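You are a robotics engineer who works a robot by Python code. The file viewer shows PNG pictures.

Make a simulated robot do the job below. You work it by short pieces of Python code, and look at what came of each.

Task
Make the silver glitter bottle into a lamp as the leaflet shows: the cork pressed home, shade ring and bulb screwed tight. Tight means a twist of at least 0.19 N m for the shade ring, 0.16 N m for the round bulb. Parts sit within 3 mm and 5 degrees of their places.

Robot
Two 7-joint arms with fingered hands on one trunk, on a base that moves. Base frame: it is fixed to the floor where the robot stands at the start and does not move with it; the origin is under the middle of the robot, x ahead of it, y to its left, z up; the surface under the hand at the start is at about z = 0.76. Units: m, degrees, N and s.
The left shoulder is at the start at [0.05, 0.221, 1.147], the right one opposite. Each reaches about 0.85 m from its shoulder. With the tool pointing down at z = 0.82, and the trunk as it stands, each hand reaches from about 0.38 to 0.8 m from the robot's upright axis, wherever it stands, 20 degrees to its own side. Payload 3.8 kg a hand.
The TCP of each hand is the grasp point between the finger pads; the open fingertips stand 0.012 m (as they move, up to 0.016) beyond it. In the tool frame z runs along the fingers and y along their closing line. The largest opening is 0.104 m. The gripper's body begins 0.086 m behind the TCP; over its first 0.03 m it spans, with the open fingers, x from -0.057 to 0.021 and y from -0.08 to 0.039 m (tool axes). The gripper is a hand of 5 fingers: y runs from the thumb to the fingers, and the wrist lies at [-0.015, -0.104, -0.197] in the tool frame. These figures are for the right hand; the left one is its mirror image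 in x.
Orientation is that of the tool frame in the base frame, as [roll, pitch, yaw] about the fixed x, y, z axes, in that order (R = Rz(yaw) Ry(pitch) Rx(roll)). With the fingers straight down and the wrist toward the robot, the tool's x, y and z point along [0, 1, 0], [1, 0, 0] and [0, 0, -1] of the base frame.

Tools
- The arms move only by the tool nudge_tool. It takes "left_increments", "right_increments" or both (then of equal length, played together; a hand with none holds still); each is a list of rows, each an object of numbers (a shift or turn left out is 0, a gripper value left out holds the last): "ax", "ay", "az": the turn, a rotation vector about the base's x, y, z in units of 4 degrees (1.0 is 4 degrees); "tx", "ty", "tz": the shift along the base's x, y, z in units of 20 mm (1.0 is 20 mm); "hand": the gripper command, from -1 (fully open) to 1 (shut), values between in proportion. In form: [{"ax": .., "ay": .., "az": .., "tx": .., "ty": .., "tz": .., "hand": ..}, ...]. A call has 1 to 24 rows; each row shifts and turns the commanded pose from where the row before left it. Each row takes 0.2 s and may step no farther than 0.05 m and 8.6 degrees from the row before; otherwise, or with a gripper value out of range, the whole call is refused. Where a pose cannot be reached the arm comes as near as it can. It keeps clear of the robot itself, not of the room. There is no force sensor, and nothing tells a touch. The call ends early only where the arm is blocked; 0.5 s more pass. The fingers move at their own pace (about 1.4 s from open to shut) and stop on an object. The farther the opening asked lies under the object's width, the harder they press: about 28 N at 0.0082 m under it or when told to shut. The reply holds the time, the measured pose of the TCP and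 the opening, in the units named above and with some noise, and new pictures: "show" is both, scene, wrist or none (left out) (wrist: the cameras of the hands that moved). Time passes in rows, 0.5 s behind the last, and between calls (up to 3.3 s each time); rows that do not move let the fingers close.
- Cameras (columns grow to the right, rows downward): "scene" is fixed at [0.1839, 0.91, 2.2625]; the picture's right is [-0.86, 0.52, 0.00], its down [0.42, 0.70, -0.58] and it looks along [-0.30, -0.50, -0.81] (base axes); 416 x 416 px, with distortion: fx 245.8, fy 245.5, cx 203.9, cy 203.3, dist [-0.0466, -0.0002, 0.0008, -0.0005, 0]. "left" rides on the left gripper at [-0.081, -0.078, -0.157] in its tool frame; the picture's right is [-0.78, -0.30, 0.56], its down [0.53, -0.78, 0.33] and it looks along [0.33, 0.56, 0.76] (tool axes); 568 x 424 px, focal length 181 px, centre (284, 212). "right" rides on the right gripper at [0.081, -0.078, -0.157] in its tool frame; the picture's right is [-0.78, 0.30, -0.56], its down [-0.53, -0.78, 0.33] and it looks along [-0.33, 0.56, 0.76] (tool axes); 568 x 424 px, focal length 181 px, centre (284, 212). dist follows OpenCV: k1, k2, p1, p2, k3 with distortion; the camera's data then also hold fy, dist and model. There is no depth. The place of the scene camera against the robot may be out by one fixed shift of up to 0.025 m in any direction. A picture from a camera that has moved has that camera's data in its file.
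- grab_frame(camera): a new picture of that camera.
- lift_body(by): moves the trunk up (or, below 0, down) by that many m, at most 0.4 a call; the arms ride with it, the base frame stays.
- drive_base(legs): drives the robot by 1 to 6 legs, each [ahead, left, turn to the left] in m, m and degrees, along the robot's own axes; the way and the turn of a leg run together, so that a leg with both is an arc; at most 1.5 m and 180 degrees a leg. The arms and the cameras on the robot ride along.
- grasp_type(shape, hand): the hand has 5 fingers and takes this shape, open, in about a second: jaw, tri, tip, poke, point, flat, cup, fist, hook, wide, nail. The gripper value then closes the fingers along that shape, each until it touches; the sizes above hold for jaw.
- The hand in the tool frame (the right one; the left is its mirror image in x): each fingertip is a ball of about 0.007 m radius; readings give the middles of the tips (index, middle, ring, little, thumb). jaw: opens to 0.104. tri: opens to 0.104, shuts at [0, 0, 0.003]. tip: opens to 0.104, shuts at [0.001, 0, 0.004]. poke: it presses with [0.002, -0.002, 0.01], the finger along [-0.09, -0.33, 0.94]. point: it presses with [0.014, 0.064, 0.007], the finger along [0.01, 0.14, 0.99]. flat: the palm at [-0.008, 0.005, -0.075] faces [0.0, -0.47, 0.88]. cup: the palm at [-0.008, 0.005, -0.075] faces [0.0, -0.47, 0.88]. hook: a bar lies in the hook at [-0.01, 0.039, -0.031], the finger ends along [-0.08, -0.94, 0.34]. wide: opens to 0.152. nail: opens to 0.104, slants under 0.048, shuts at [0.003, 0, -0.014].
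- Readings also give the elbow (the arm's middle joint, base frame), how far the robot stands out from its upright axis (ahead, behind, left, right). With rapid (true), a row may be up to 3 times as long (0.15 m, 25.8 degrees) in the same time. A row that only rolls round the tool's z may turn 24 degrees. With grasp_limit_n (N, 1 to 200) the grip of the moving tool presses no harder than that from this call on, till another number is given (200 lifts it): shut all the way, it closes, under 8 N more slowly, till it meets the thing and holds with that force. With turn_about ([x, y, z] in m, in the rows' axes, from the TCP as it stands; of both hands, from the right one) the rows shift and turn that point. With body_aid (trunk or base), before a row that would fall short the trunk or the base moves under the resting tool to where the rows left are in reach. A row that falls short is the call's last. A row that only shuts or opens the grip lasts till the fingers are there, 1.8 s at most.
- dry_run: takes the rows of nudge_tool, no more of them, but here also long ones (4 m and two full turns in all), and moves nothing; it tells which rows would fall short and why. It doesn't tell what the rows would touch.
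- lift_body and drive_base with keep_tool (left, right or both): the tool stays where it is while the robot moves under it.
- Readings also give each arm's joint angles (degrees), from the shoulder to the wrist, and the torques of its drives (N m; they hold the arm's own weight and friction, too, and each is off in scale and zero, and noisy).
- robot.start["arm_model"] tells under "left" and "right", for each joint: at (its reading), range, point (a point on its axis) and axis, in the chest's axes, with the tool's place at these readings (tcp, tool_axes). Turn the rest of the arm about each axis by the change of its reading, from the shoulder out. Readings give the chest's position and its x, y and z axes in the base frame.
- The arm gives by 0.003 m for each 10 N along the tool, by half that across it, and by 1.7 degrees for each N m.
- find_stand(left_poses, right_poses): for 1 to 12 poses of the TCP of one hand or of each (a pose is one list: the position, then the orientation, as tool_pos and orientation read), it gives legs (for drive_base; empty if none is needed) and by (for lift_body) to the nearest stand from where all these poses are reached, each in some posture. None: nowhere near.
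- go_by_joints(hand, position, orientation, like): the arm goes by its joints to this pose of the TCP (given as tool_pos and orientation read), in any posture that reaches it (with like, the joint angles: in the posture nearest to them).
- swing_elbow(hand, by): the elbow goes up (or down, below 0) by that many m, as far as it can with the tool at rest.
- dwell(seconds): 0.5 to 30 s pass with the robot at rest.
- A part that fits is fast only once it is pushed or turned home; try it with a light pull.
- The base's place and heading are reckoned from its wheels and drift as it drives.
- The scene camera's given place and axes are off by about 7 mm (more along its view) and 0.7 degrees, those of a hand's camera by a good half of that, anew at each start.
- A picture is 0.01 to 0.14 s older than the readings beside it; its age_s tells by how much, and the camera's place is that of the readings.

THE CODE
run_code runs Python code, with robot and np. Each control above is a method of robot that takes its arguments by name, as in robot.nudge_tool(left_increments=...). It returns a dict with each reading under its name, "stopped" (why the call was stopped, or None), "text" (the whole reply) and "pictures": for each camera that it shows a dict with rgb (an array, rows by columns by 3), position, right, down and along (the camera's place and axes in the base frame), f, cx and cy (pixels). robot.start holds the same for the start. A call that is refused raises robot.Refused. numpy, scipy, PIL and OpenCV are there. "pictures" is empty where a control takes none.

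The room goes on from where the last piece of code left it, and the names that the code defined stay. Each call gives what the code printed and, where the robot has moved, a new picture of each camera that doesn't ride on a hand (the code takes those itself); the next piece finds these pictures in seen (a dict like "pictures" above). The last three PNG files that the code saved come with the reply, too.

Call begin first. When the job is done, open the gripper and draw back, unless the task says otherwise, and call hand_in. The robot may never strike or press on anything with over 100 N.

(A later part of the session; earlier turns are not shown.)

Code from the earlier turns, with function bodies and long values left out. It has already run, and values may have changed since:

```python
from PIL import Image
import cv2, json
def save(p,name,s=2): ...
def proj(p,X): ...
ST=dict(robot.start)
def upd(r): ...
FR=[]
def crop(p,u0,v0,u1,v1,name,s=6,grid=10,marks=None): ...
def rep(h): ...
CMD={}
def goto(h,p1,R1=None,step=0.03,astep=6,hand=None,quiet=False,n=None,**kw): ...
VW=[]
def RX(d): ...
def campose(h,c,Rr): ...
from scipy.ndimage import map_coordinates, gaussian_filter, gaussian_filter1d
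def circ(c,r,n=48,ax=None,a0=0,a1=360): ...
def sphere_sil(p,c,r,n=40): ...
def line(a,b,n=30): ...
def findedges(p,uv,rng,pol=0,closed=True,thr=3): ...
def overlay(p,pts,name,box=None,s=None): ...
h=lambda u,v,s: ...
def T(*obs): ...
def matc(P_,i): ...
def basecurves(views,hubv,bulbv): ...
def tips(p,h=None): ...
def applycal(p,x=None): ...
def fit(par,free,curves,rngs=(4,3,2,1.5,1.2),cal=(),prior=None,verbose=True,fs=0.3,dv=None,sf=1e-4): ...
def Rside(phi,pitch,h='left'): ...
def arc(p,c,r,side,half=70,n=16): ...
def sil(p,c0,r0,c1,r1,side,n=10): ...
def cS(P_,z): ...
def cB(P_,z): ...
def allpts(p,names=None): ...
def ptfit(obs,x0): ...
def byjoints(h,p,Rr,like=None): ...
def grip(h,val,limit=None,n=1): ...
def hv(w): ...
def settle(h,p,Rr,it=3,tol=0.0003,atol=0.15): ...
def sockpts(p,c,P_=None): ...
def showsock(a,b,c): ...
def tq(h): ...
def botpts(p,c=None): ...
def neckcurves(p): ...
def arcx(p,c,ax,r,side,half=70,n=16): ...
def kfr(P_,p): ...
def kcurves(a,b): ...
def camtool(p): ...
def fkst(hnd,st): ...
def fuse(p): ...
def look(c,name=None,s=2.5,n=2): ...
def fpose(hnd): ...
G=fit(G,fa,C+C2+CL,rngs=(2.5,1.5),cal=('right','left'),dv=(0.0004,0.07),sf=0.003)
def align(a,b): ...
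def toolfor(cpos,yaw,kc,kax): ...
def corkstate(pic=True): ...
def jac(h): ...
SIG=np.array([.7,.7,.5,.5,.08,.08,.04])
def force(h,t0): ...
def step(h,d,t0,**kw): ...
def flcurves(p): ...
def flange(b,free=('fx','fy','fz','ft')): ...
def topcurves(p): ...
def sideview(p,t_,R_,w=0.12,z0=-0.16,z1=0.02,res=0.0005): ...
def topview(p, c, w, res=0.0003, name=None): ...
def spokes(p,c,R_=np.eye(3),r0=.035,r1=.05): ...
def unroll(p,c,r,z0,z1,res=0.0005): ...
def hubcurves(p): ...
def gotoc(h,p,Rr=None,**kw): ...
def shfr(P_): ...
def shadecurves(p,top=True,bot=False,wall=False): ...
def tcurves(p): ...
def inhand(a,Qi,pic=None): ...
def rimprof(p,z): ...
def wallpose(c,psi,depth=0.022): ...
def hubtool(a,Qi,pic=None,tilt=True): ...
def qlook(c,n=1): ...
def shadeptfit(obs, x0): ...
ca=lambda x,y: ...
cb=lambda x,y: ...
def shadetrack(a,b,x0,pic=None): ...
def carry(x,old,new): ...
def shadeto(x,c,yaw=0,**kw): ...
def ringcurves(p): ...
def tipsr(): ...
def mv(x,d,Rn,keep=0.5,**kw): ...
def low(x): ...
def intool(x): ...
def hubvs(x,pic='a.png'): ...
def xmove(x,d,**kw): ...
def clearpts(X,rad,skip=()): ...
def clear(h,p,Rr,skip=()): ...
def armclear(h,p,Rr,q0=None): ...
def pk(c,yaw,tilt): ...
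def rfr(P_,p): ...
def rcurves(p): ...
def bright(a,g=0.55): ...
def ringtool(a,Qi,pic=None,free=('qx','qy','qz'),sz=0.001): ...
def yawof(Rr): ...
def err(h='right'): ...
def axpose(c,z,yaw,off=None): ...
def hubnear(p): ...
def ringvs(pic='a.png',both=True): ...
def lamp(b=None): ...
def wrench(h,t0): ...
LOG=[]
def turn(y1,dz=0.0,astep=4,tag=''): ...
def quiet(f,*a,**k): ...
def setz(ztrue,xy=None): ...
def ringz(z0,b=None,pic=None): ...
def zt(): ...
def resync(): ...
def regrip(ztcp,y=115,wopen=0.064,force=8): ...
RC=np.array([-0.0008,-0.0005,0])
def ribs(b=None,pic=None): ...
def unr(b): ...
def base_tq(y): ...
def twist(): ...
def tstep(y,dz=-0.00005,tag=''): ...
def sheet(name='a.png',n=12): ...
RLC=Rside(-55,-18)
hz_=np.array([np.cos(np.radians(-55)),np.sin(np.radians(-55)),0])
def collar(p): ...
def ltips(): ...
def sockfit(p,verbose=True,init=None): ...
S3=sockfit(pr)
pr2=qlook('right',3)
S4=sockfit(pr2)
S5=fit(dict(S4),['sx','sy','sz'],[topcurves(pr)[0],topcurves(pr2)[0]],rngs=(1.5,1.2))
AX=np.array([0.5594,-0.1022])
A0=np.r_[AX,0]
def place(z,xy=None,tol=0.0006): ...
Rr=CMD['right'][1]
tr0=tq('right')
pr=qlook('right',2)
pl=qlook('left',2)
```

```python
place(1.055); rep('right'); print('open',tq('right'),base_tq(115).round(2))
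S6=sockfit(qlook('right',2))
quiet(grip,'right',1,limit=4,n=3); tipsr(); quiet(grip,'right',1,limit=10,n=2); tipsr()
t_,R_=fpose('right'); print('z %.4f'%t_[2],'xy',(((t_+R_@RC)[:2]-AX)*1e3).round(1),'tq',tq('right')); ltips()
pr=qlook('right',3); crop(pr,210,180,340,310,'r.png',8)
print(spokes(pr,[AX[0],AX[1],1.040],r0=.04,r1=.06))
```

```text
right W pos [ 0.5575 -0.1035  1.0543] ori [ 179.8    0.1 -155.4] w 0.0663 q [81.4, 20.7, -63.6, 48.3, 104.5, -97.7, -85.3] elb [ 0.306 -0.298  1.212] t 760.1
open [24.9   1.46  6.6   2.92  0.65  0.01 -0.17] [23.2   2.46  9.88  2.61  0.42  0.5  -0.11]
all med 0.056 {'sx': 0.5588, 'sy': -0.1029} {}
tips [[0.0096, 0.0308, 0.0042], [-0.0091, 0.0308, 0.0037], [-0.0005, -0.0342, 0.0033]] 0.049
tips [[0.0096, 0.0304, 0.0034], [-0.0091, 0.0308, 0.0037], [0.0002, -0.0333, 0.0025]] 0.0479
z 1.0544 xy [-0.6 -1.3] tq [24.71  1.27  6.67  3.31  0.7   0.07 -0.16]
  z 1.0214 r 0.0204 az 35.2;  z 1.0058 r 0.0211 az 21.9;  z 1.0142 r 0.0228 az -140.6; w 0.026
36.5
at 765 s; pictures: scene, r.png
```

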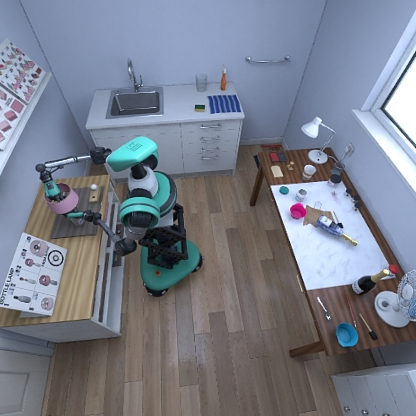

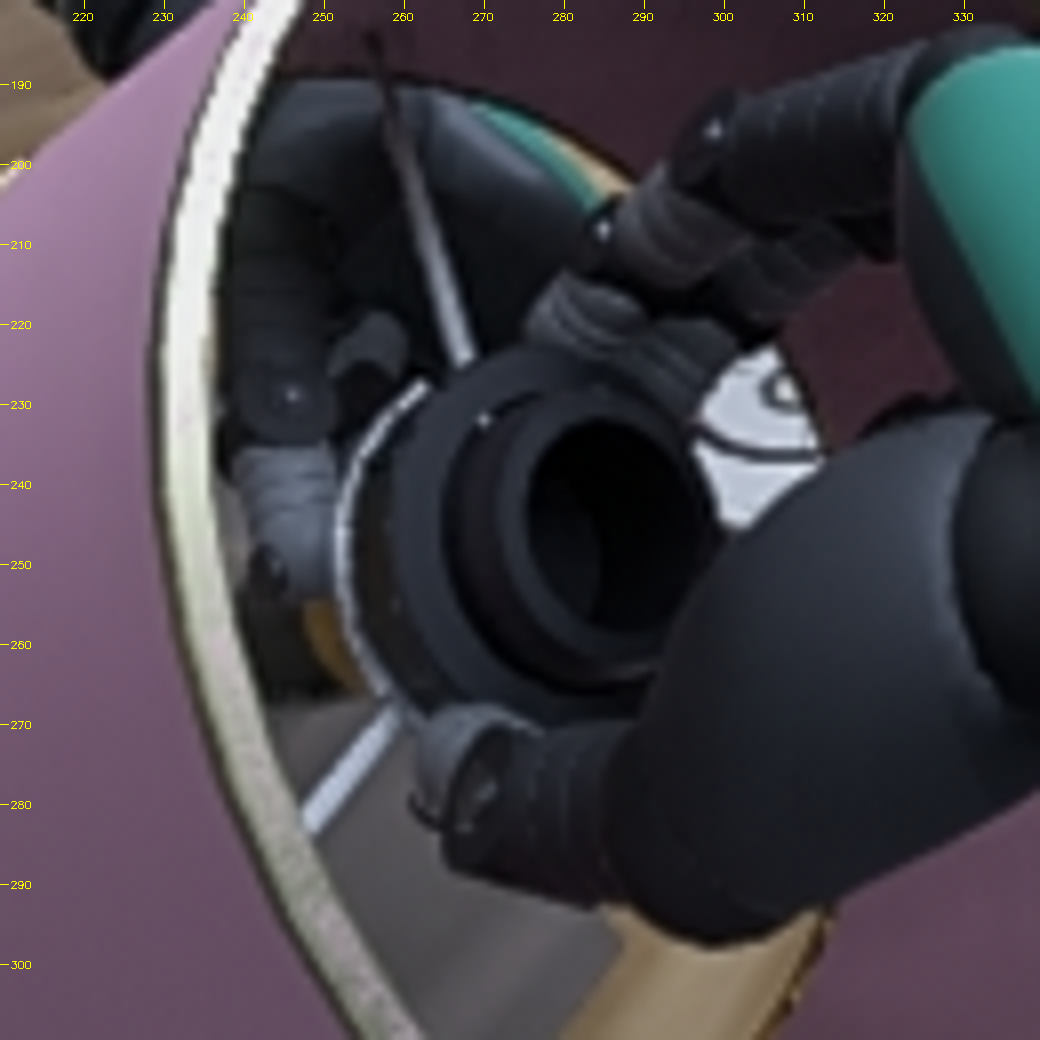

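```python
def meantq(h,n=3):
    T=[]
    for i in range(n):
        upd(robot.grab_frame(camera='scene')) if False else None
        T.append(tq(h))
    return np.mean(T,0)
IM=[]
tr0=tq('right'); tl0=tq('left')
def tstep2(y,dz=0.0,tag='t'):
    quiet(turn,y,dz=dz,astep=3,tag=tag); T=[tq('right')]; TL=[tq('left')]
    p=qlook('right',2); T.append(tq('right')); TL.append(tq('left'))
    sp=spokes(p,[AX[0],AX[1],1.040],r0=.035,r1=.05)
    im=p['rgb'][180:310,210:340].copy(); cv2.putText(im,str(y),(2,12),0,.4,(255,255,0),1); IM.append(im)
    t_,R_=fpose('right'); T=np.mean(T,0); TL=np.mean(TL,0)
    print('yaw %d z %.4f spoke %.1f t7 %.2f twist %.1f dyaw %.2f lag %s t %s w %.4f | l %s'%(y,t_[2],sp,T[6],twist(),err()[1][2],err()[0],T[:6].round(2),ST['right_width'],(TL-tl0).round(2)))
    return T[6]
def sheet(name,ims=None,cols=4,s=2):
    ims=IM if ims is None else ims
    h,w=ims[0].shape[:2]; rows=(len(ims)+cols-1)//cols; a=np.zeros((rows*h,cols*w,3),np.uint8)
    for i,m in enumerate(ims): a[i//cols*h:(i//cols+1)*h,i%cols*w:(i%cols+1)*w]=m
    Image.fromarray(a).resize((int(cols*w*s),int(rows*h*s)),Image.BICUBIC).save(name)
for y in (110,105,100,95):
    t7=tstep2(y)
    if t7>0.1: break
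ltips(); tipsr(); sheet('s.png',s=2.2)
```

```text
yaw 110 z 1.0549 spoke 34.5 t7 -0.08 twist 1.2 dyaw -0.10 lag [0.  0.8 0.5] t [24.98  0.36  7.69  3.72  0.88  0.43] w 0.0474 | l [ 0.19 -0.66  0.17  0.48 -0.14  0.02 -0.1 ]
yaw 105 z 1.0550 spoke 32.0 t7 -0.03 twist 1.7 dyaw -0.10 lag [0.1 0.4 0.5] t [25.08  1.54  8.07  3.08  0.69  0.43] w 0.0474 | l [ 0.91 -0.58  1.01  0.51 -0.18  0.46 -0.1 ]
yaw 100 z 1.0550 spoke 31.0 t7 0.01 twist 0.1 dyaw 0.10 lag [0.  0.3 0.6] t [24.73  2.02  8.59  3.    0.56  0.56] w 0.0473 | l [ 1.37 -0.69  1.59  0.69 -0.18  0.68 -0.06]
yaw 95 z 1.0549 spoke 29.0 t7 -0.03 twist 0.1 dyaw 0.20 lag [-0.8  0.4  0.5] t [24.46  2.58  8.96  2.35  0.34  0.76] w 0.0473 | l [ 1.38 -0.87  1.1   0.63 -0.31  0.68 -0.04]
  z 1.0209 r 0.0203 az 38.9;  z 1.0056 r 0.0214 az 22.5;  z 1.0119 r 0.0221 az -144.7; w 0.0262
tips [[0.0095, 0.0307, 0.0037], [-0.008, 0.0313, 0.0042], [0.0006, -0.0332, 0.0029]] 0.0473
at 772 s; pictures: scene, s.png
```

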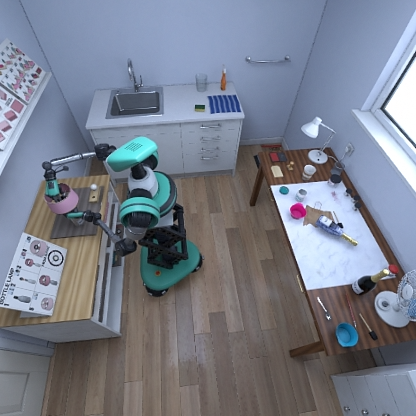

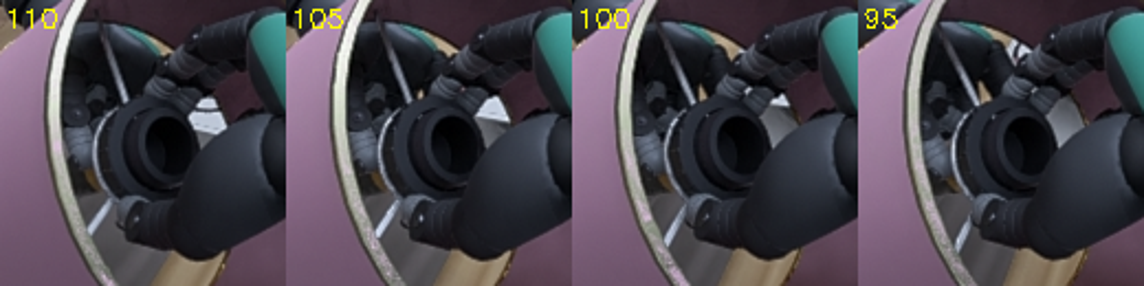

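```python
for y in (90,85,80,75):
    t7=tstep2(y); ltips()
    if t7>0.12: break
tipsr(); sheet('s.png',s=2.2)
```

```text
yaw 90 z 1.0550 spoke 27.0 t7 -0.01 twist 1.5 dyaw 0.30 lag [-0.8  0.9  0.6] t [24.52  2.9   9.51  2.16  0.2   0.86] w 0.0472 | l [ 1.12 -0.6   0.66  1.22 -0.35  0.72 -0.06]
  z 1.0216 r 0.0204 az 38.2;  z 1.0059 r 0.0215 az 21.7;  z 1.0139 r 0.0224 az -145.2; w 0.0264
yaw 85 z 1.0551 spoke 23.5 t7 0.01 twist 0.6 dyaw 0.50 lag [-1.2  0.4  0.7] t [23.11  3.15  8.82  1.79 -0.06  0.95] w 0.0467 | l [ 1.2  -1.11  1.11  1.08 -0.37  0.88 -0.08]
  z 1.0215 r 0.0206 az 35.4;  z 1.0058 r 0.0220 az 19.3;  z 1.0132 r 0.0218 az -142.3; w 0.0262
yaw 80 z 1.0556 spoke 16.5 t7 -0.10 twist -0.8 dyaw 0.00 lag [-1.8  2.1  1.2] t [23.14  5.14  9.36  1.03 -0.48  0.86] w 0.0463 | l [ 0.81  0.01  1.55  1.03 -0.37  1.08  0.01]
  z 1.0224 r 0.0199 az 34.5;  z 1.0064 r 0.0202 az 21.0;  z 1.0141 r 0.0225 az -140.9; w 0.0255
yaw 75 z 1.0555 spoke 14.5 t7 -0.12 twist 0.1 dyaw 0.40 lag [-1.7  2.3  1. ] t [23.23  5.42  9.54  0.03 -0.88  1.08] w 0.0463 | l [ 0.69 -0.37  0.96  1.16 -0.54  1.12 -0.02]
  z 1.0225 r 0.0203 az 33.3;  z 1.0053 r 0.0208 az 17.4;  z 1.0141 r 0.0222 az -139.8; w 0.0264
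tips [[0.0095, 0.0307, 0.0037], [-0.0089, 0.032, 0.0057], [0.0002, -0.0317, 0.0026]] 0.0463
at 779 s; pictures: scene, s.png
```

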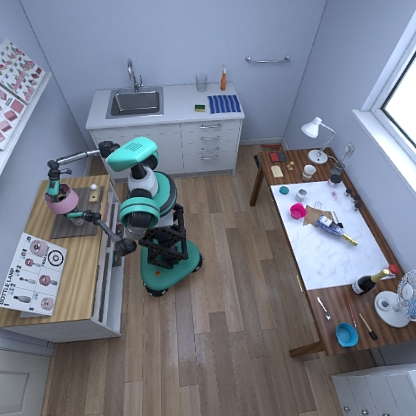

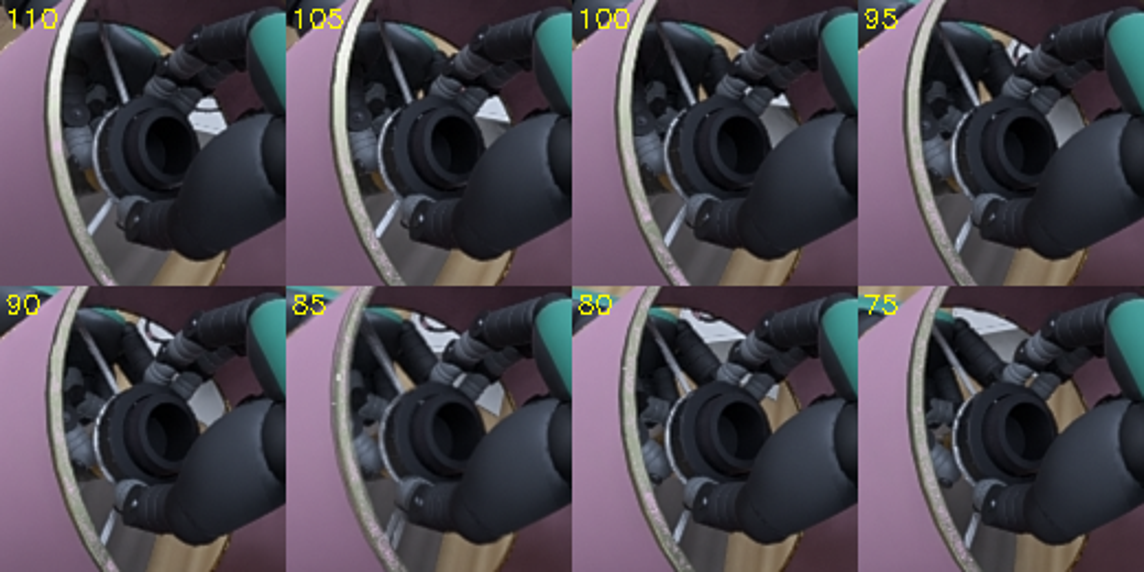

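```python
print([(p['id'],p['cam']) for p in FR[-24:]])
for l in LOG[-8:]:
    print(l['yaw'],(l['tq']-base_tq(l['yaw'])).round(2),l['q'])
for l in [l for l in LOG if l['tag']=='s8']: print(l['yaw'],l['tq'],l['q'])
```

```text
[(0, 'left'), (1, 'left'), (2, 'left'), (3, 'right'), (4, 'right'), (5, 'right'), (6, 'right'), (7, 'right'), (8, 'right'), (9, 'right'), (10, 'right'), (11, 'left'), (12, 'scene')]
110 [ 1.42 -1.82 -2.06  1.05  0.4  -0.04  0.03] [80.3, 22.9, -63.0, 52.5, 104.0, -94.8, -79.8]
105 [ 1.78 -0.77 -1.7   0.77  0.33 -0.06  0.1 ] [79.0, 25.3, -62.2, 56.6, 103.6, -91.7, -74.3]
100 [ 1.35 -0.26 -1.11  0.56  0.14  0.07  0.14] [78.0, 27.3, -61.8, 60.5, 102.6, -88.7, -68.8]
95 [ 0.94  0.35 -0.81 -0.14 -0.06  0.29  0.08] [78.1, 29.9, -63.5, 64.5, 103.0, -84.8, -63.4]
90 [ 1.12  0.35 -0.22 -0.35 -0.22  0.38  0.11] [77.4, 31.7, -63.3, 68.0, 101.7, -81.9, -57.8]
85 [-0.26  0.56 -1.03 -0.83 -0.47  0.45  0.12] [76.6, 33.4, -63.1, 71.2, 100.3, -79.1, -52.3]
80 [-0.15  2.68 -0.5  -1.49 -0.88  0.36  0.03] [75.7, 35.6, -63.0, 75.2, 98.3, -75.7, -45.9]
75 [-0.14  3.24 -0.55 -2.46 -1.22  0.6  -0.03] [75.3, 36.8, -63.3, 77.9, 96.3, -73.4, -40.0]
80 [23.44  2.41 10.16  2.45  0.37  0.64 -0.11] [79.4, 36.5, -68.4, 74.7, 101.8, -73.3, -45.8]
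45 [23.03  1.24 10.69  1.54 -0.25  0.89 -0.11] [80.9, 44.2, -73.9, 92.2, 80.5, -61.1, 2.2]
10 [21.69  1.55 11.27  1.33 -0.81  0.76 -0.09] [82.9, 42.1, -77.8, 100.3, 55.9, -72.1, 50.7]
-25 [22.62  0.95  9.87  1.16 -1.19  0.13 -0.07] [84.4, 31.9, -79.6, 95.9, 46.4, -94.6, 85.2]
at 779 s; pictures: none, as the robot has not moved
```

```python
def wr(J,dt):
    A=np.vstack([J/SIG[:,None],np.diag([1/6.,1/6.,1/20.,1/.15,1/.15,1/1.])]); y=np.r_[dt/SIG,np.zeros(6)]
    return np.linalg.lstsq(A,y,rcond=None)[0]
print(SIG)
for l in LOG[-8:]:
    print(l['yaw'],wr(l['J'],l['tq']-base_tq(l['yaw'])).round(2),'| left',wr(jac('left'),l['ltq']-tl0).round(2))
vs=[v for v in VW if v['cam']=='right'][-9:]
def unr2(p,rel=True):
    y=yawof(p['tool'][1]); 
    an=np.arange(-10,170,0.25)+y; A,Z=np.meshgrid(np.radians(an),np.arange(1.058,1.038,-0.0002))
    t_,R_=p['tool']; c=t_+R_@RC
    X=np.stack([c[0]+.028*np.cos(A),c[1]+.028*np.sin(A),Z],-1); uv=proj(p,X.reshape(-1,3)).reshape(*A.shape,2).astype(np.float32)
    im=cv2.remap(p['rgb'],uv[...,0],uv[...,1],cv2.INTER_CUBIC); im=(np.clip((im.astype(float)-15)/70,0,1)**0.8*255).astype(np.uint8)
    cv2.putText(im,'%.0f'%y,(2,12),0,.4,(255,255,0),1); return im
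d=vs[0]['position']-A0; print(np.degrees(np.arctan2(d[1],d[0]))-yawof(vs[0]['tool'][1]))
ims=[(np.clip((v['rgb'][215:280,245:310].astype(float)-12)/60,0,1)**0.8*255).astype(np.uint8) for v in vs]
sheet('s.png',ims,cols=3,s=6)
```

```text
[0.7  0.7  0.5  0.5  0.08 0.08 0.04]
110 [-1.39  2.58 -0.48 -0.14 -0.02  0.06] | left [-0.06 -1.22  0.71  0.05 -0.01  0.17]
105 [-1.25  1.49  0.4  -0.1  -0.01 -0.04] | left [ 0.89 -0.01  1.4   0.06 -0.04  0.23]
100 [-0.53  0.96  0.27 -0.08 -0.02 -0.13] | left [ 1.62 -0.81  2.38  0.03 -0.02  0.55]
95 [ 0.85  0.47 -0.25 -0.   -0.   -0.13] | left [ 0.14  0.78  2.8   0.02 -0.09  0.27]
90 [ 1.45  0.04  0.26 -0.03 -0.01 -0.2 ] | left [-1.01  0.61  2.97  0.07 -0.03  0.36]
85 [ 2.18  0.39 -2.35  0.   -0.   -0.27] | left [-1.62  0.73  3.29  0.04 -0.05  0.5 ]
80 [ 3.11 -2.18 -1.63  0.06 -0.01 -0.22] | left [-3.03  3.48  3.11  0.08 -0.05  0.3 ]
75 [ 5.13 -2.62 -2.38  0.1   0.01 -0.24] | left [-4.51  2.66  3.26  0.08 -0.09  0.47]
-226.70200936726502
at 779 s; pictures: s.png
```

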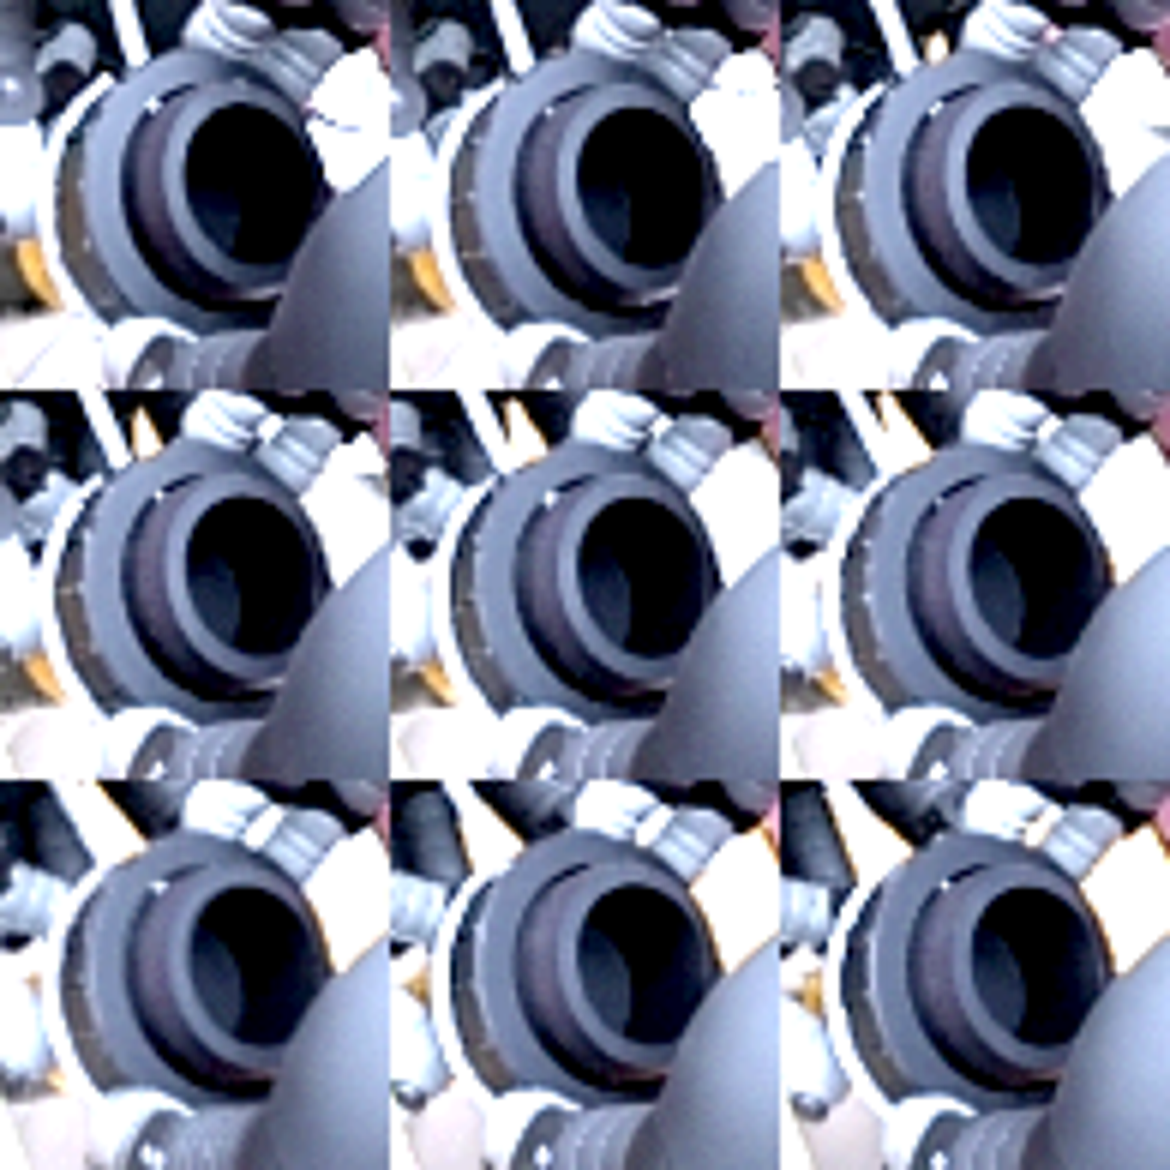

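```python
def unr2(p,rel=True):
    y=yawof(p['tool'][1]); S=sockfit(p,verbose=False); c=[S['sx'],S['sy']]
    an=np.arange(70,200,0.125)+y; A,Z=np.meshgrid(np.radians(an),np.arange(1.058,1.038,-0.0002))
    X=np.stack([c[0]+.028*np.cos(A),c[1]+.028*np.sin(A),Z],-1); uv=proj(p,X.reshape(-1,3)).reshape(*A.shape,2).astype(np.float32)
    im=cv2.remap(p['rgb'],uv[...,0],uv[...,1],cv2.INTER_CUBIC); im=(np.clip((im.astype(float)-15)/60,0,1)**0.8*255).astype(np.uint8)
    cv2.putText(im,'%.0f'%y,(2,12),0,.4,(255,255,0),1)
    for a in range(70,200,10): cv2.line(im,((a-70)*8,0),((a-70)*8,6),(255,255,0),1)
    print('%.0f'%y,(np.array(c)-AX).round(4), spokes(p,[c[0],c[1],1.040],r0=.035,r1=.05))
    return im
sheet('s.png',[unr2(v) for v in vs],cols=1,s=1.1)
```

```text
115 [-0.0005 -0.0009] 36.0
110 [0.0002 0.0001] 34.5
105 [ 0.0004 -0.0002] 31.5
100 [ 0.0002 -0.0005] 30.5
95 [ 0.     -0.0003] 29.0
90 [0.0003 0.    ] 27.0
85 [-0.0002 -0.0003] 22.5
80 [-0.0007  0.0015] 17.5
75 [-0.      0.0015] 15.5
at 779 s; pictures: s.png
```

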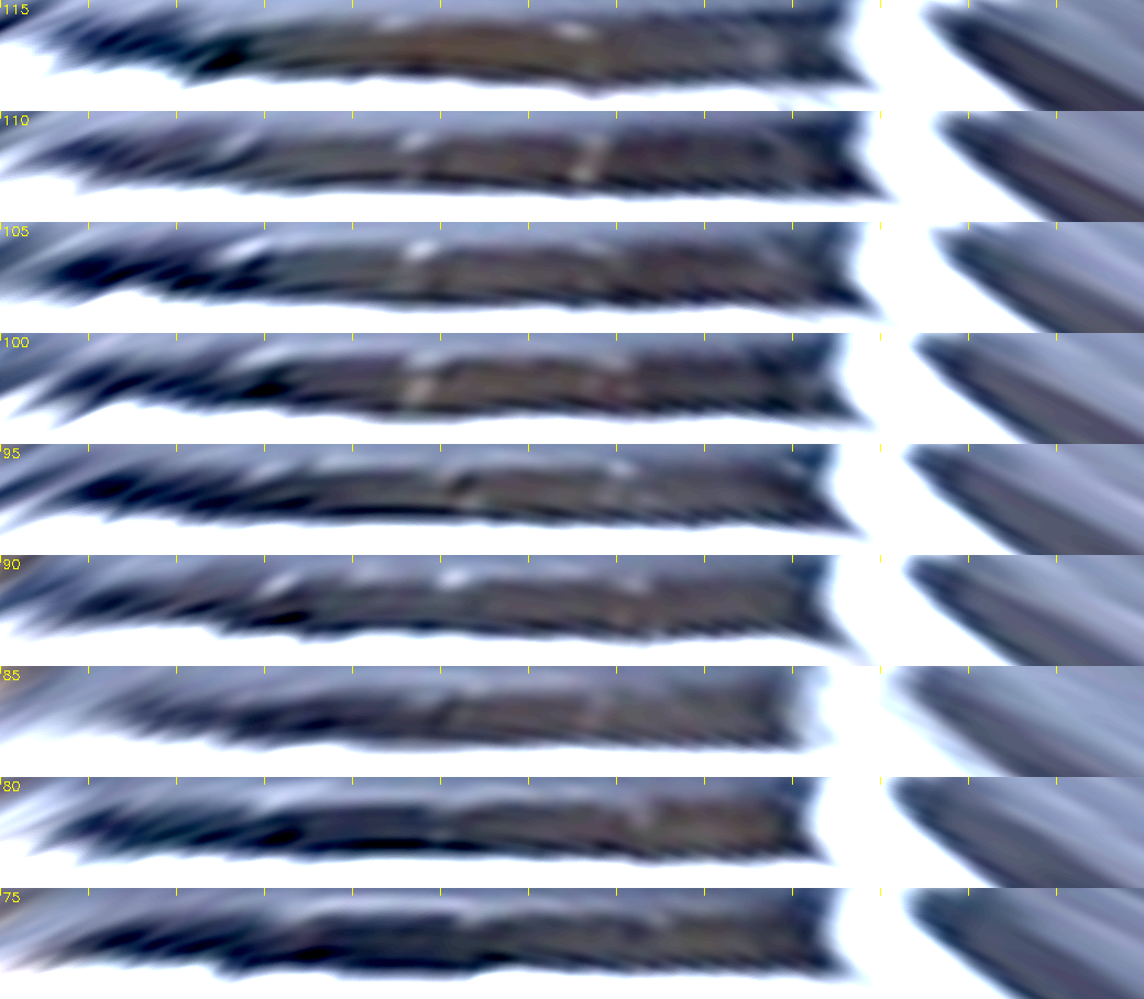

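```python
def avgtq(n=4):
    A=[];B=[]
    for i in range(n):
        upd(robot.dwell(seconds=0.5)); A.append(tq('right')); B.append(tq('left'))
    return np.mean(A,0),np.mean(B,0)
a0,b0=avgtq(); Jr=jac('right'); Jl=jac('left')
quiet(grip,'right',hv(0.064)); a1,b1=avgtq()
print('right',a0.round(2),a1.round(2),wr(Jr,a0-a1).round(2)); print('left',b0.round(2),b1.round(2),wr(Jl,b0-b1).round(2))
ltips(); rep('left'); rep('right')
pr=qlook('right',3); S=sockfit(pr); print(spokes(pr,[S['sx'],S['sy'],1.040],r0=.035,r1=.05)); crop(pr,210,180,340,310,'r.png',8)
```

```text
right [23.24  5.52  9.72  0.1  -0.81  0.96 -0.13] [22.27  1.84  8.93  2.72  0.39  0.49 -0.16] [ 4.35 -4.33  0.5   0.08  0.02 -0.28]
left [ 8.67 -2.65  3.5   6.32 -1.3   1.42 -0.  ] [ 8.65 -3.04  2.78  5.16 -1.02  0.56 -0.12] [-4.29  3.55  2.38  0.   -0.02  0.19]
  z 1.0219 r 0.0197 az 38.4;  z 1.0045 r 0.0193 az 25.4;  z 1.0126 r 0.0215 az -143.5; w 0.0268
left W pos [ 0.5595 -0.0996  1.0118] ori [ -0.7  72.1 -55.6] w 0.0268 q [26.5, 7.5, -56.8, 77.3, 84.7, 39.2, 37.3] elb [0.155 0.234 0.993] t 785.1
right W pos [ 0.5577 -0.102   1.0555] ori [-179.9   -0.2  164.6] w 0.0641 q [75.4, 37.0, -63.4, 77.9, 95.8, -73.1, -39.3] elb [ 0.268 -0.375  1.192] t 785.1
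all med 0.106 {'sx': 0.5567, 'sy': -0.0995} {}
20.5
at 787 s; pictures: scene, r.png
```

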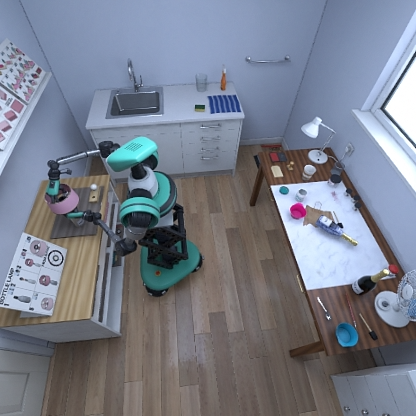

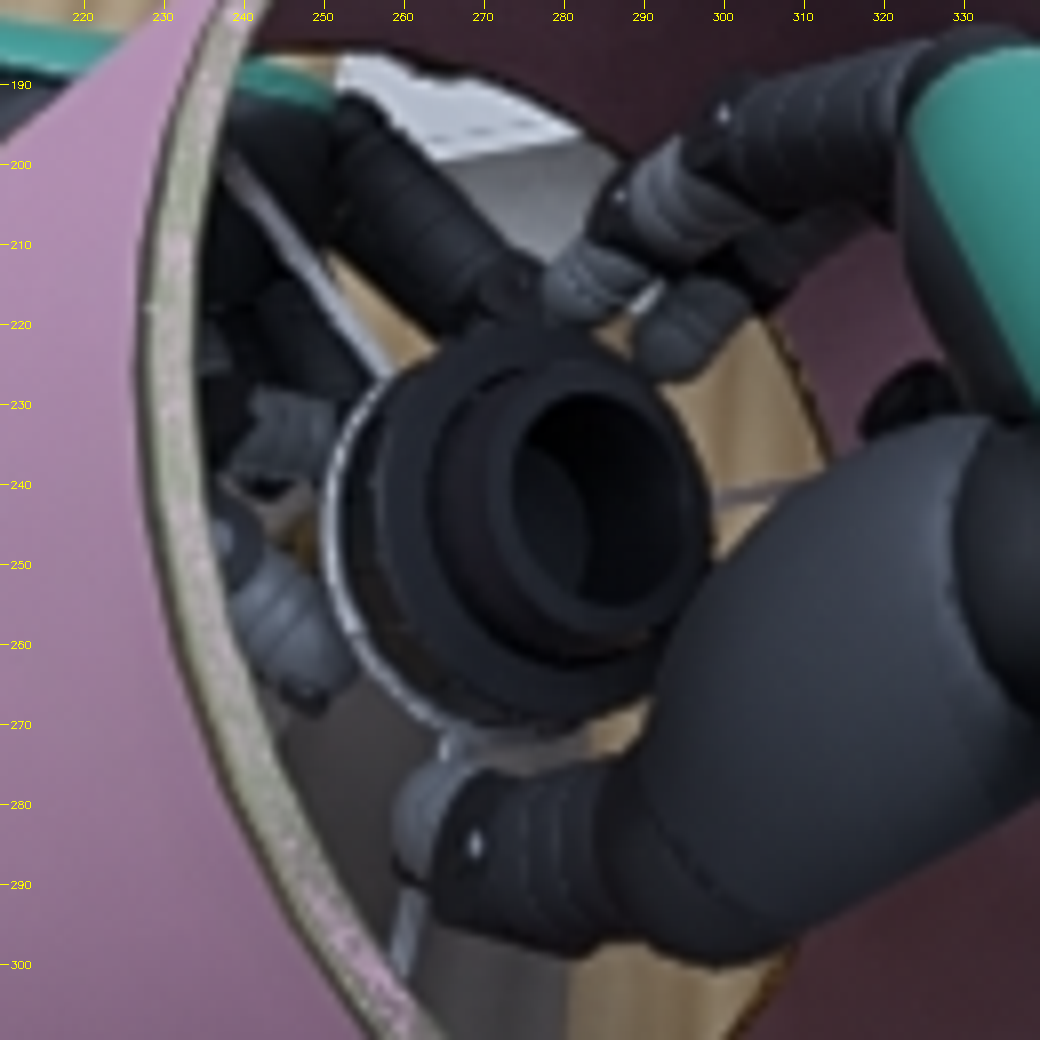

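```python
goto('left',CMD['left'][0]+[0.0022,-0.0022,0],step=0.001)
S=sockfit(qlook('right',2))
quiet(grip,'left',1,limit=4,n=2); quiet(grip,'left',hv(0.05)); upd(robot.dwell(seconds=1.5))
pr=qlook('right',3); S=sockfit(pr); print(spokes(pr,[S['sx'],S['sy'],1.040],r0=.035,r1=.05)); crop(pr,210,180,340,310,'r.png',8)
ltips(); print(tq('left'))
```

```text
left W pos [ 0.5604 -0.1006  1.0103] ori [ -0.7  72.1 -55.6] w 0.0267 q [26.8, 7.2, -56.9, 76.6, 84.5, 39.3, 37.7] elb [0.157 0.233 0.992] t 787.4
all med 0.104 {'sx': 0.5582, 'sy': -0.1014} {}
all med 0.096 {'sx': 0.5575, 'sy': -0.1002} {}
20.0
  z 1.0215 r 0.0338 az 32.5;  z 1.0054 r 0.0348 az 24.1;  z 1.0123 r 0.0317 az -139.6; w 0.0493
[ 8.2  -2.34  3.06  4.8  -0.93  0.52 -0.07]
at 794 s; pictures: scene, r.png
```

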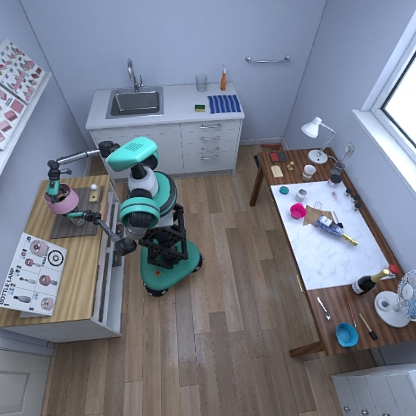

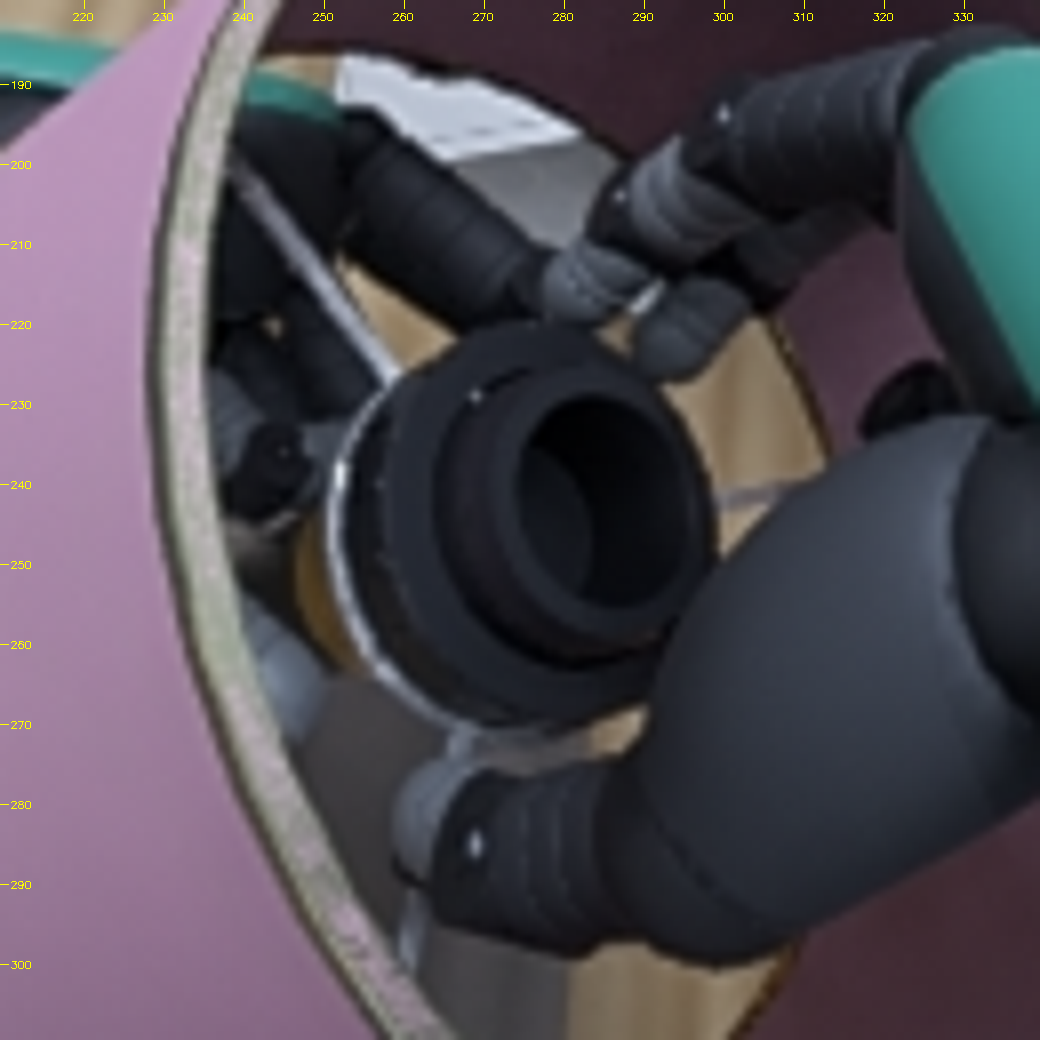

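```python
AX=np.array([0.5575,-0.1002]); A0=np.r_[AX,0]
def lplace(p,tol=0.0006,n=3):
    for i in range(n):
        t_=fpose('left')[0]; d=np.array(p)-t_
        if np.linalg.norm(d)<tol: break
        goto('left',CMD['left'][0]+d*(1 if np.linalg.norm(d)>0.003 else 0.7),RLC,step=0.003,quiet=True)
    print('left at',fpose('left')[0],'aim',np.round(p,4))
lplace(A0+[0,0,1.0128]-0.0048*hz_+0.001*RLC[:,1]); ltips()
tl0=tq('left')
for f in (4,10,16,22):
    quiet(grip,'left',1,limit=f,n=3); print(f,end=''); ltips(); print(ST['left_fingertips'], force('left',tl0).round(1))
pr=qlook('right',3); S=sockfit(pr); print(spokes(pr,[S['sx'],S['sy'],1.040],r0=.035,r1=.05)); crop(pr,210,180,340,310,'r.png',8); ltips()
```

```text
left at [ 0.5557 -0.0962  1.0128] aim [ 0.5556 -0.0957  1.0128]
  z 1.0225 r 0.0330 az 40.5;  z 1.0064 r 0.0333 az 31.6;  z 1.0133 r 0.0325 az -147.9; w 0.0493
4  z 1.0222 r 0.0225 az 44.7;  z 1.0056 r 0.0214 az 30.9;  z 1.0137 r 0.0239 az -151.2; w 0.0287
[[-0.0087, 0.0216, 0.004], [0.0088, 0.0209, 0.0039], [0.0247, -0.0072, -0.0606], [0.0345, -0.0071, -0.0661], [-0.0001, -0.0243, 0.0024]] [-0.6 -0.3 -0.2]
10  z 1.0221 r 0.0207 az 46.5;  z 1.0067 r 0.0210 az 31.8;  z 1.0135 r 0.0223 az -149.0; w 0.027
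[[-0.0088, 0.0198, 0.0035], [0.0074, 0.0206, 0.0038], [0.0246, -0.0053, -0.0654], [0.037, -0.0048, -0.07], [0.0003, -0.0227, 0.0032]] [ 1.3 -1.  -0.4]
16  z 1.0234 r 0.0208 az 47.3;  z 1.0081 r 0.0211 az 32.7;  z 1.0148 r 0.0223 az -149.8; w 0.0252
[[-0.0088, 0.0198, 0.0035], [0.0074, 0.0206, 0.0038], [0.0246, -0.0053, -0.0654], [0.037, -0.0048, -0.07], [0.0003, -0.0227, 0.0032]] [ 0.5 -0.8 -0.5]
22  z 1.0234 r 0.0206 az 47.2;  z 1.0068 r 0.0201 az 32.1;  z 1.0145 r 0.0223 az -149.9; w 0.0247
[[-0.0088, 0.0198, 0.0035], [0.0087, 0.0198, 0.0035], [0.0246, -0.0053, -0.0654], [0.037, -0.0048, -0.07], [0.0005, -0.0225, 0.003]] [-0.3 -0.  -0.5]
all med 0.083 {'sx': 0.5576, 'sy': -0.1002} {}
16.5
  z 1.0233 r 0.0208 az 47.4;  z 1.0066 r 0.0203 az 32.4;  z 1.0144 r 0.0221 az -150.3; w 0.0238
at 801 s; pictures: scene, r.png
```

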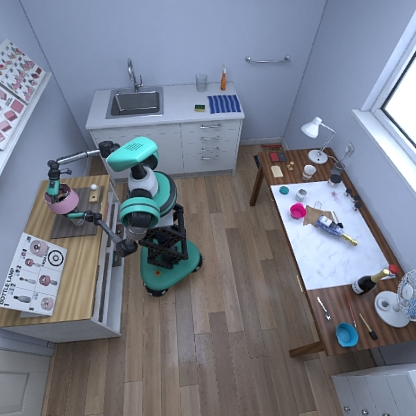

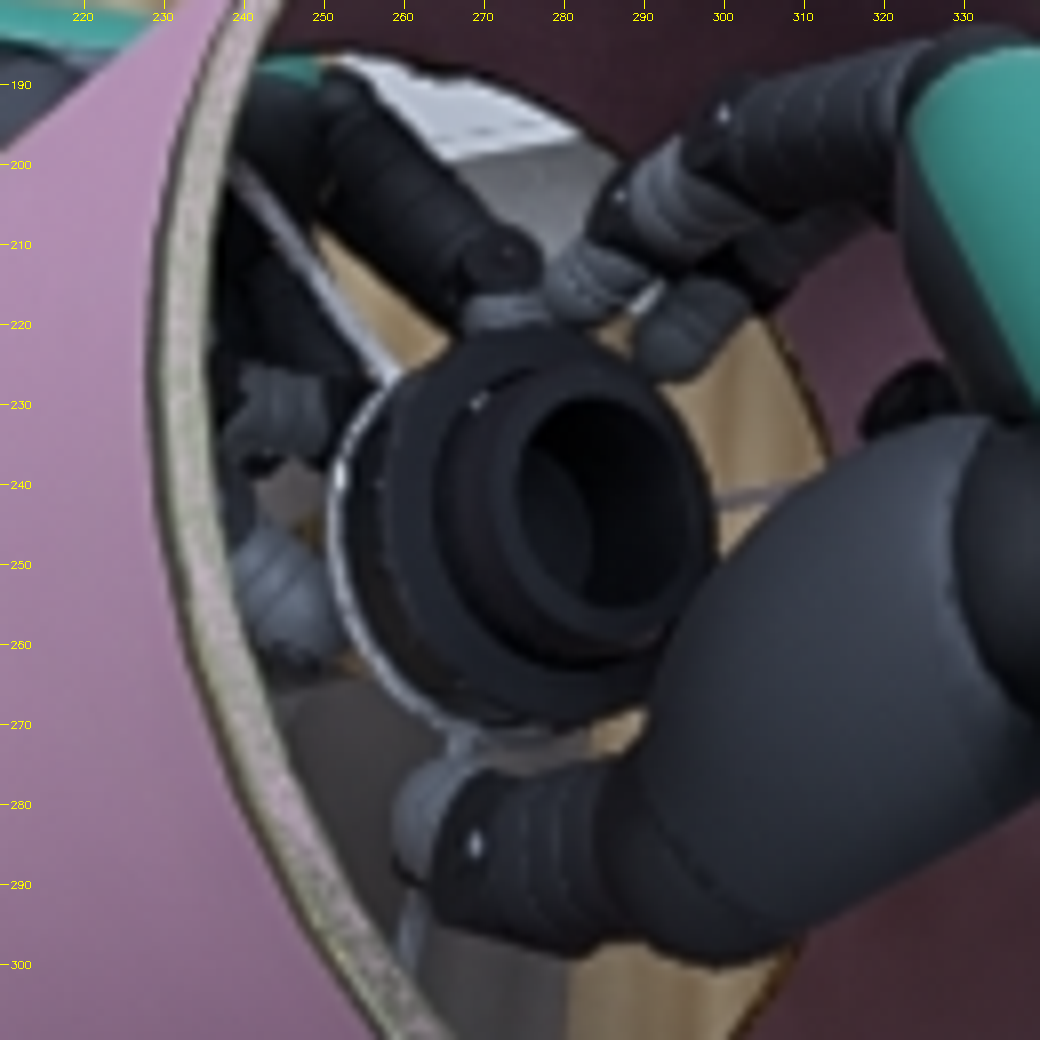

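```python
place(1.057); quiet(turn,90,astep=5); LOG.pop(); place(1.057)
BL={}
def recbase(ys,tag):
    out=[]
    for y in ys:
        quiet(turn,y,astep=3,tag=tag); a=[tq('right')]; upd(robot.dwell(seconds=0.5)); a.append(tq('right'))
        t_,R_=fpose('right'); out.append((y,np.mean(a,0),(t_+R_@RC)[:2]-AX)); print(y,np.mean(a,0).round(2),(out[-1][2]*1e3).round(1),ST['right_joint angles'])
    BL[tag]=out
recbase([85,78,71,64,57,50,43],'b1')
quiet(turn,90,astep=6); LOG.pop(); place(1.055); print(tq('right'),ST['right_joint angles'])
```

```text
85 [22.5   1.82  8.7   2.88  0.47  0.43 -0.16] [1.4 0.3] [77.0, 33.7, -63.7, 71.7, 100.4, -78.1, -51.2]
78 [22.72  1.29  8.87  2.61  0.4   0.47 -0.16] [1.3 0.3] [76.3, 36.0, -63.9, 76.2, 97.5, -74.3, -42.7]
71 [21.9   1.69  9.12  2.48  0.33  0.52 -0.18] [ 1.4 -0. ] [75.8, 38.0, -64.3, 80.3, 94.2, -71.0, -34.2]
64 [21.56  2.16  9.22  2.53  0.2   0.6  -0.16] [0.6 0.3] [75.5, 39.7, -64.9, 84.3, 90.0, -68.1, -24.5]
57 [20.83  1.9   9.26  2.06  0.16  0.64 -0.18] [ 0.5 -0.1] [76.2, 41.5, -66.9, 87.7, 86.2, -65.4, -15.0]
50 [21.25  1.38  9.64  2.02  0.09  0.59 -0.18] [ 1.  -0.2] [76.3, 42.6, -67.7, 90.9, 80.9, -64.0, -5.0]
43 [20.98  1.5   9.61  1.82 -0.04  0.63 -0.18] [ 0.6 -0.3] [76.4, 43.3, -68.5, 93.8, 75.4, -63.8, 5.5]
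[23.52  1.13  8.38  2.58  0.53  0.27 -0.19] [77.6, 32.2, -63.8, 68.7, 102.0, -80.8, -57.0]
at 818 s; pictures: scene
```

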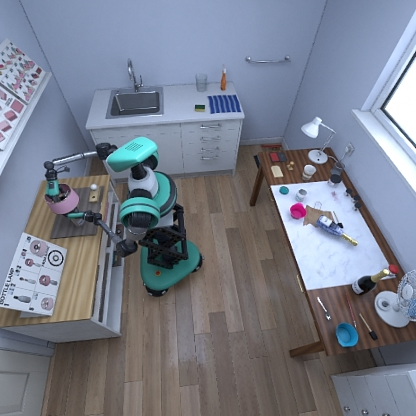

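```python
def bl(tag,y):
    B=sorted(BL[tag],key=lambda b:b[0]); return np.array([np.interp(y,[b[0] for b in B],[b[1][j] for b in B]) for j in range(7)])
def spoke1(p,c,a0,rng=25,r0=.035,r1=.06):
    an=np.arange(a0-rng,a0+rng,0.25); val=np.zeros(len(an))
    for r in np.linspace(r0,r1,14):
        X=np.r_[c,1.040]+np.stack([np.cos(np.radians(an)),np.sin(np.radians(an)),0*an],1)*r; uv=proj(p,X)
        val+=map_coordinates(p['rgb'][...,2].astype(float),[uv[:,1],uv[:,0]],order=1)
    val-=gaussian_filter1d(val,24,mode='nearest'); return an[np.argmax(gaussian_filter1d(val,3))]
_,tl0=avgtq(3)
quiet(grip,'right',1,limit=4,n=3); quiet(grip,'right',1,limit=9,n=2); quiet(grip,'right',1,limit=14,n=2); tipsr()
IM=[]; TV=[]
def tstep3(y,tag,dz=0.0,relax=0.0003,mode='ring'):
    global SPK
    if y is not None: quiet(turn,y,dz=dz,astep=3,tag='x')
    y=yawof(CMD['right'][1])
    T=[tq('right')]; TL=[tq('left')]; p=qlook('right',1); T.append(tq('right')); TL.append(tq('left')); T=np.mean(T,0); TL=np.mean(TL,0)
    w_=wr(jac('right'),T-bl(tag,y)); wl=wr(jac('left'),TL-tl0); TV.append(p)
    if mode=='ring': S=sockfit(p,verbose=False); c=np.array([S['sx'],S['sy']])
    else: t_,R_=p['tool']; c=(t_+R_@RC)[:2]
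    SPK=spoke1(p,c,SPK,rng=12)
    print('yaw %3.0f z %.4f ax %s spoke %.1f t7 %.2f tw %.1f w %.4f R %s L %s'%(y,fpose('right')[0][2],((c-AX)*1e3).round(1),SPK,T[6],twist(),ST['right_width'],w_[[0,1,2,5]].round(2),wl[[0,1,2,5]].round(2)))
    F=(w_[:2]-wl[:2])/2
    if relax and np.linalg.norm(F)>1.5:
        goto('right',CMD['right'][0]-np.r_[F*relax,0],quiet=True)
    return w_,wl
SPK=140
tstep3(None,'b1')
for y in (85,80,75,70):
    w_,wl=tstep3(y,'b1')
    if w_[5]<-0.38: break
ltips(); tipsr()
sheet('s.png',[unr2(v) for v in TV],cols=1,s=1.1)
```

```text
tips [[0.009, 0.0315, 0.0038], [-0.0095, 0.0314, 0.0041], [-0.0001, -0.0321, 0.003]] 0.0468
yaw  90 z 1.0540 ax [-1.6  0.2] spoke 141.8 t7 -0.18 tw -0.2 w 0.0466 R [ 0.43 -0.03  0.52  0.02] L [-0.05 -0.78  1.26  0.1 ]
yaw  85 z 1.0540 ax [-0.9  0.2] spoke 140.5 t7 -0.10 tw 2.9 w 0.0465 R [ 1.2  -0.4   2.02 -0.09] L [-1.26  0.53  1.14 -0.05]
yaw  80 z 1.0548 ax [-0.5  0.2] spoke 135.8 t7 -0.02 tw -0.1 w 0.0464 R [ 0.77 -1.1   2.39 -0.18] L [-0.91  1.89  1.89 -0.02]
yaw  75 z 1.0550 ax [0.2 0.8] spoke 132.8 t7 0.08 tw 0.4 w 0.0463 R [ 0.66 -1.17  1.9  -0.33] L [0.45 1.8  1.19 0.11]
yaw  70 z 1.0556 ax [0.7 0.1] spoke 131.0 t7 0.05 tw -0.8 w 0.0464 R [ 1.16 -2.52  0.19 -0.34] L [-1.49  3.45  1.02  0.22]
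  z 1.0220 r 0.0217 az 42.3;  z 1.0054 r 0.0207 az 21.1;  z 1.0150 r 0.0213 az -147.8; w 0.0251
tips [[0.0086, 0.0316, 0.0047], [-0.0091, 0.0311, 0.0052], [0.0005, -0.032, 0.0025]] 0.0464
90 [-0.0016  0.0002] 22.5
85 [-0.0009  0.0002] 21.0
80 [-0.0005  0.0002] 16.0
75 [0.0002 0.0008] 13.0
71 [0.0007 0.0001] 11.5
at 829 s; pictures: scene, s.png
```

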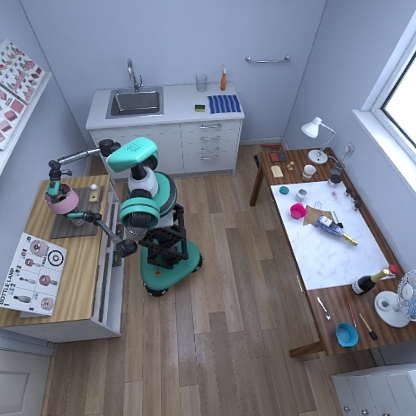

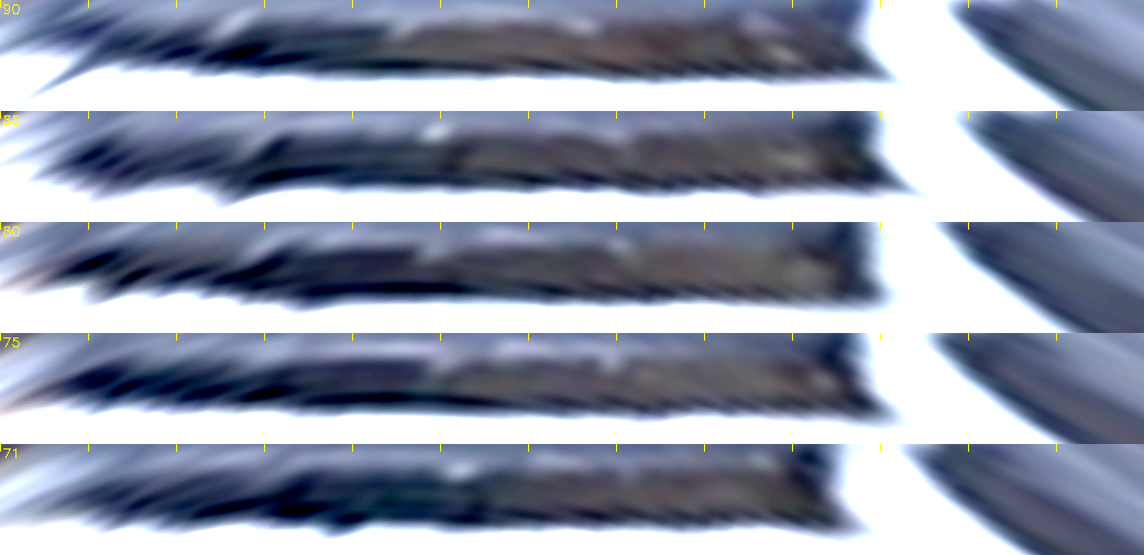

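```python
for y in (66,62):
    w_,wl=tstep3(y,'b1')
    if w_[5]<-0.42: break
ltips(); tipsr()
a0,b0=avgtq(3); Jr=jac('right'); Jl=jac('left')
print('held',wr(Jr,a0-bl('b1',yawof(CMD['right'][1]))).round(2),a0.round(2))
sheet('s.png',[unr2(v) for v in TV[-4:]],cols=1,s=1.1)
```

```text
yaw  66 z 1.0565 ax [1.1 0.3] spoke 130.2 t7 0.10 tw -0.5 w 0.0464 R [ 1.4  -1.81  1.59 -0.38] L [-0.25  1.98  1.05  0.45]
yaw  62 z 1.0548 ax [-0.5 -0. ] spoke 128.8 t7 0.11 tw 1.3 w 0.0461 R [ 1.63 -0.92  0.   -0.39] L [-1.19  2.37  2.31  0.34]
  z 1.0221 r 0.0216 az 44.3;  z 1.0054 r 0.0208 az 26.5;  z 1.0146 r 0.0213 az -148.0; w 0.0251
tips [[0.0091, 0.0302, 0.0032], [-0.0081, 0.0323, 0.0037], [-0.0008, -0.0321, 0.0021]] 0.0461
held [ 0.98 -1.3   1.92  0.03  0.03 -0.35] [22.51  3.12 10.29  1.24 -0.07  0.86  0.1 ]
75 [0.0002 0.0008] 13.0
71 [0.0007 0.0001] 11.5
67 [0.0011 0.0003] 10.5
63 [-0.0005 -0.    ] 9.5
at 834 s; pictures: scene, s.png
```

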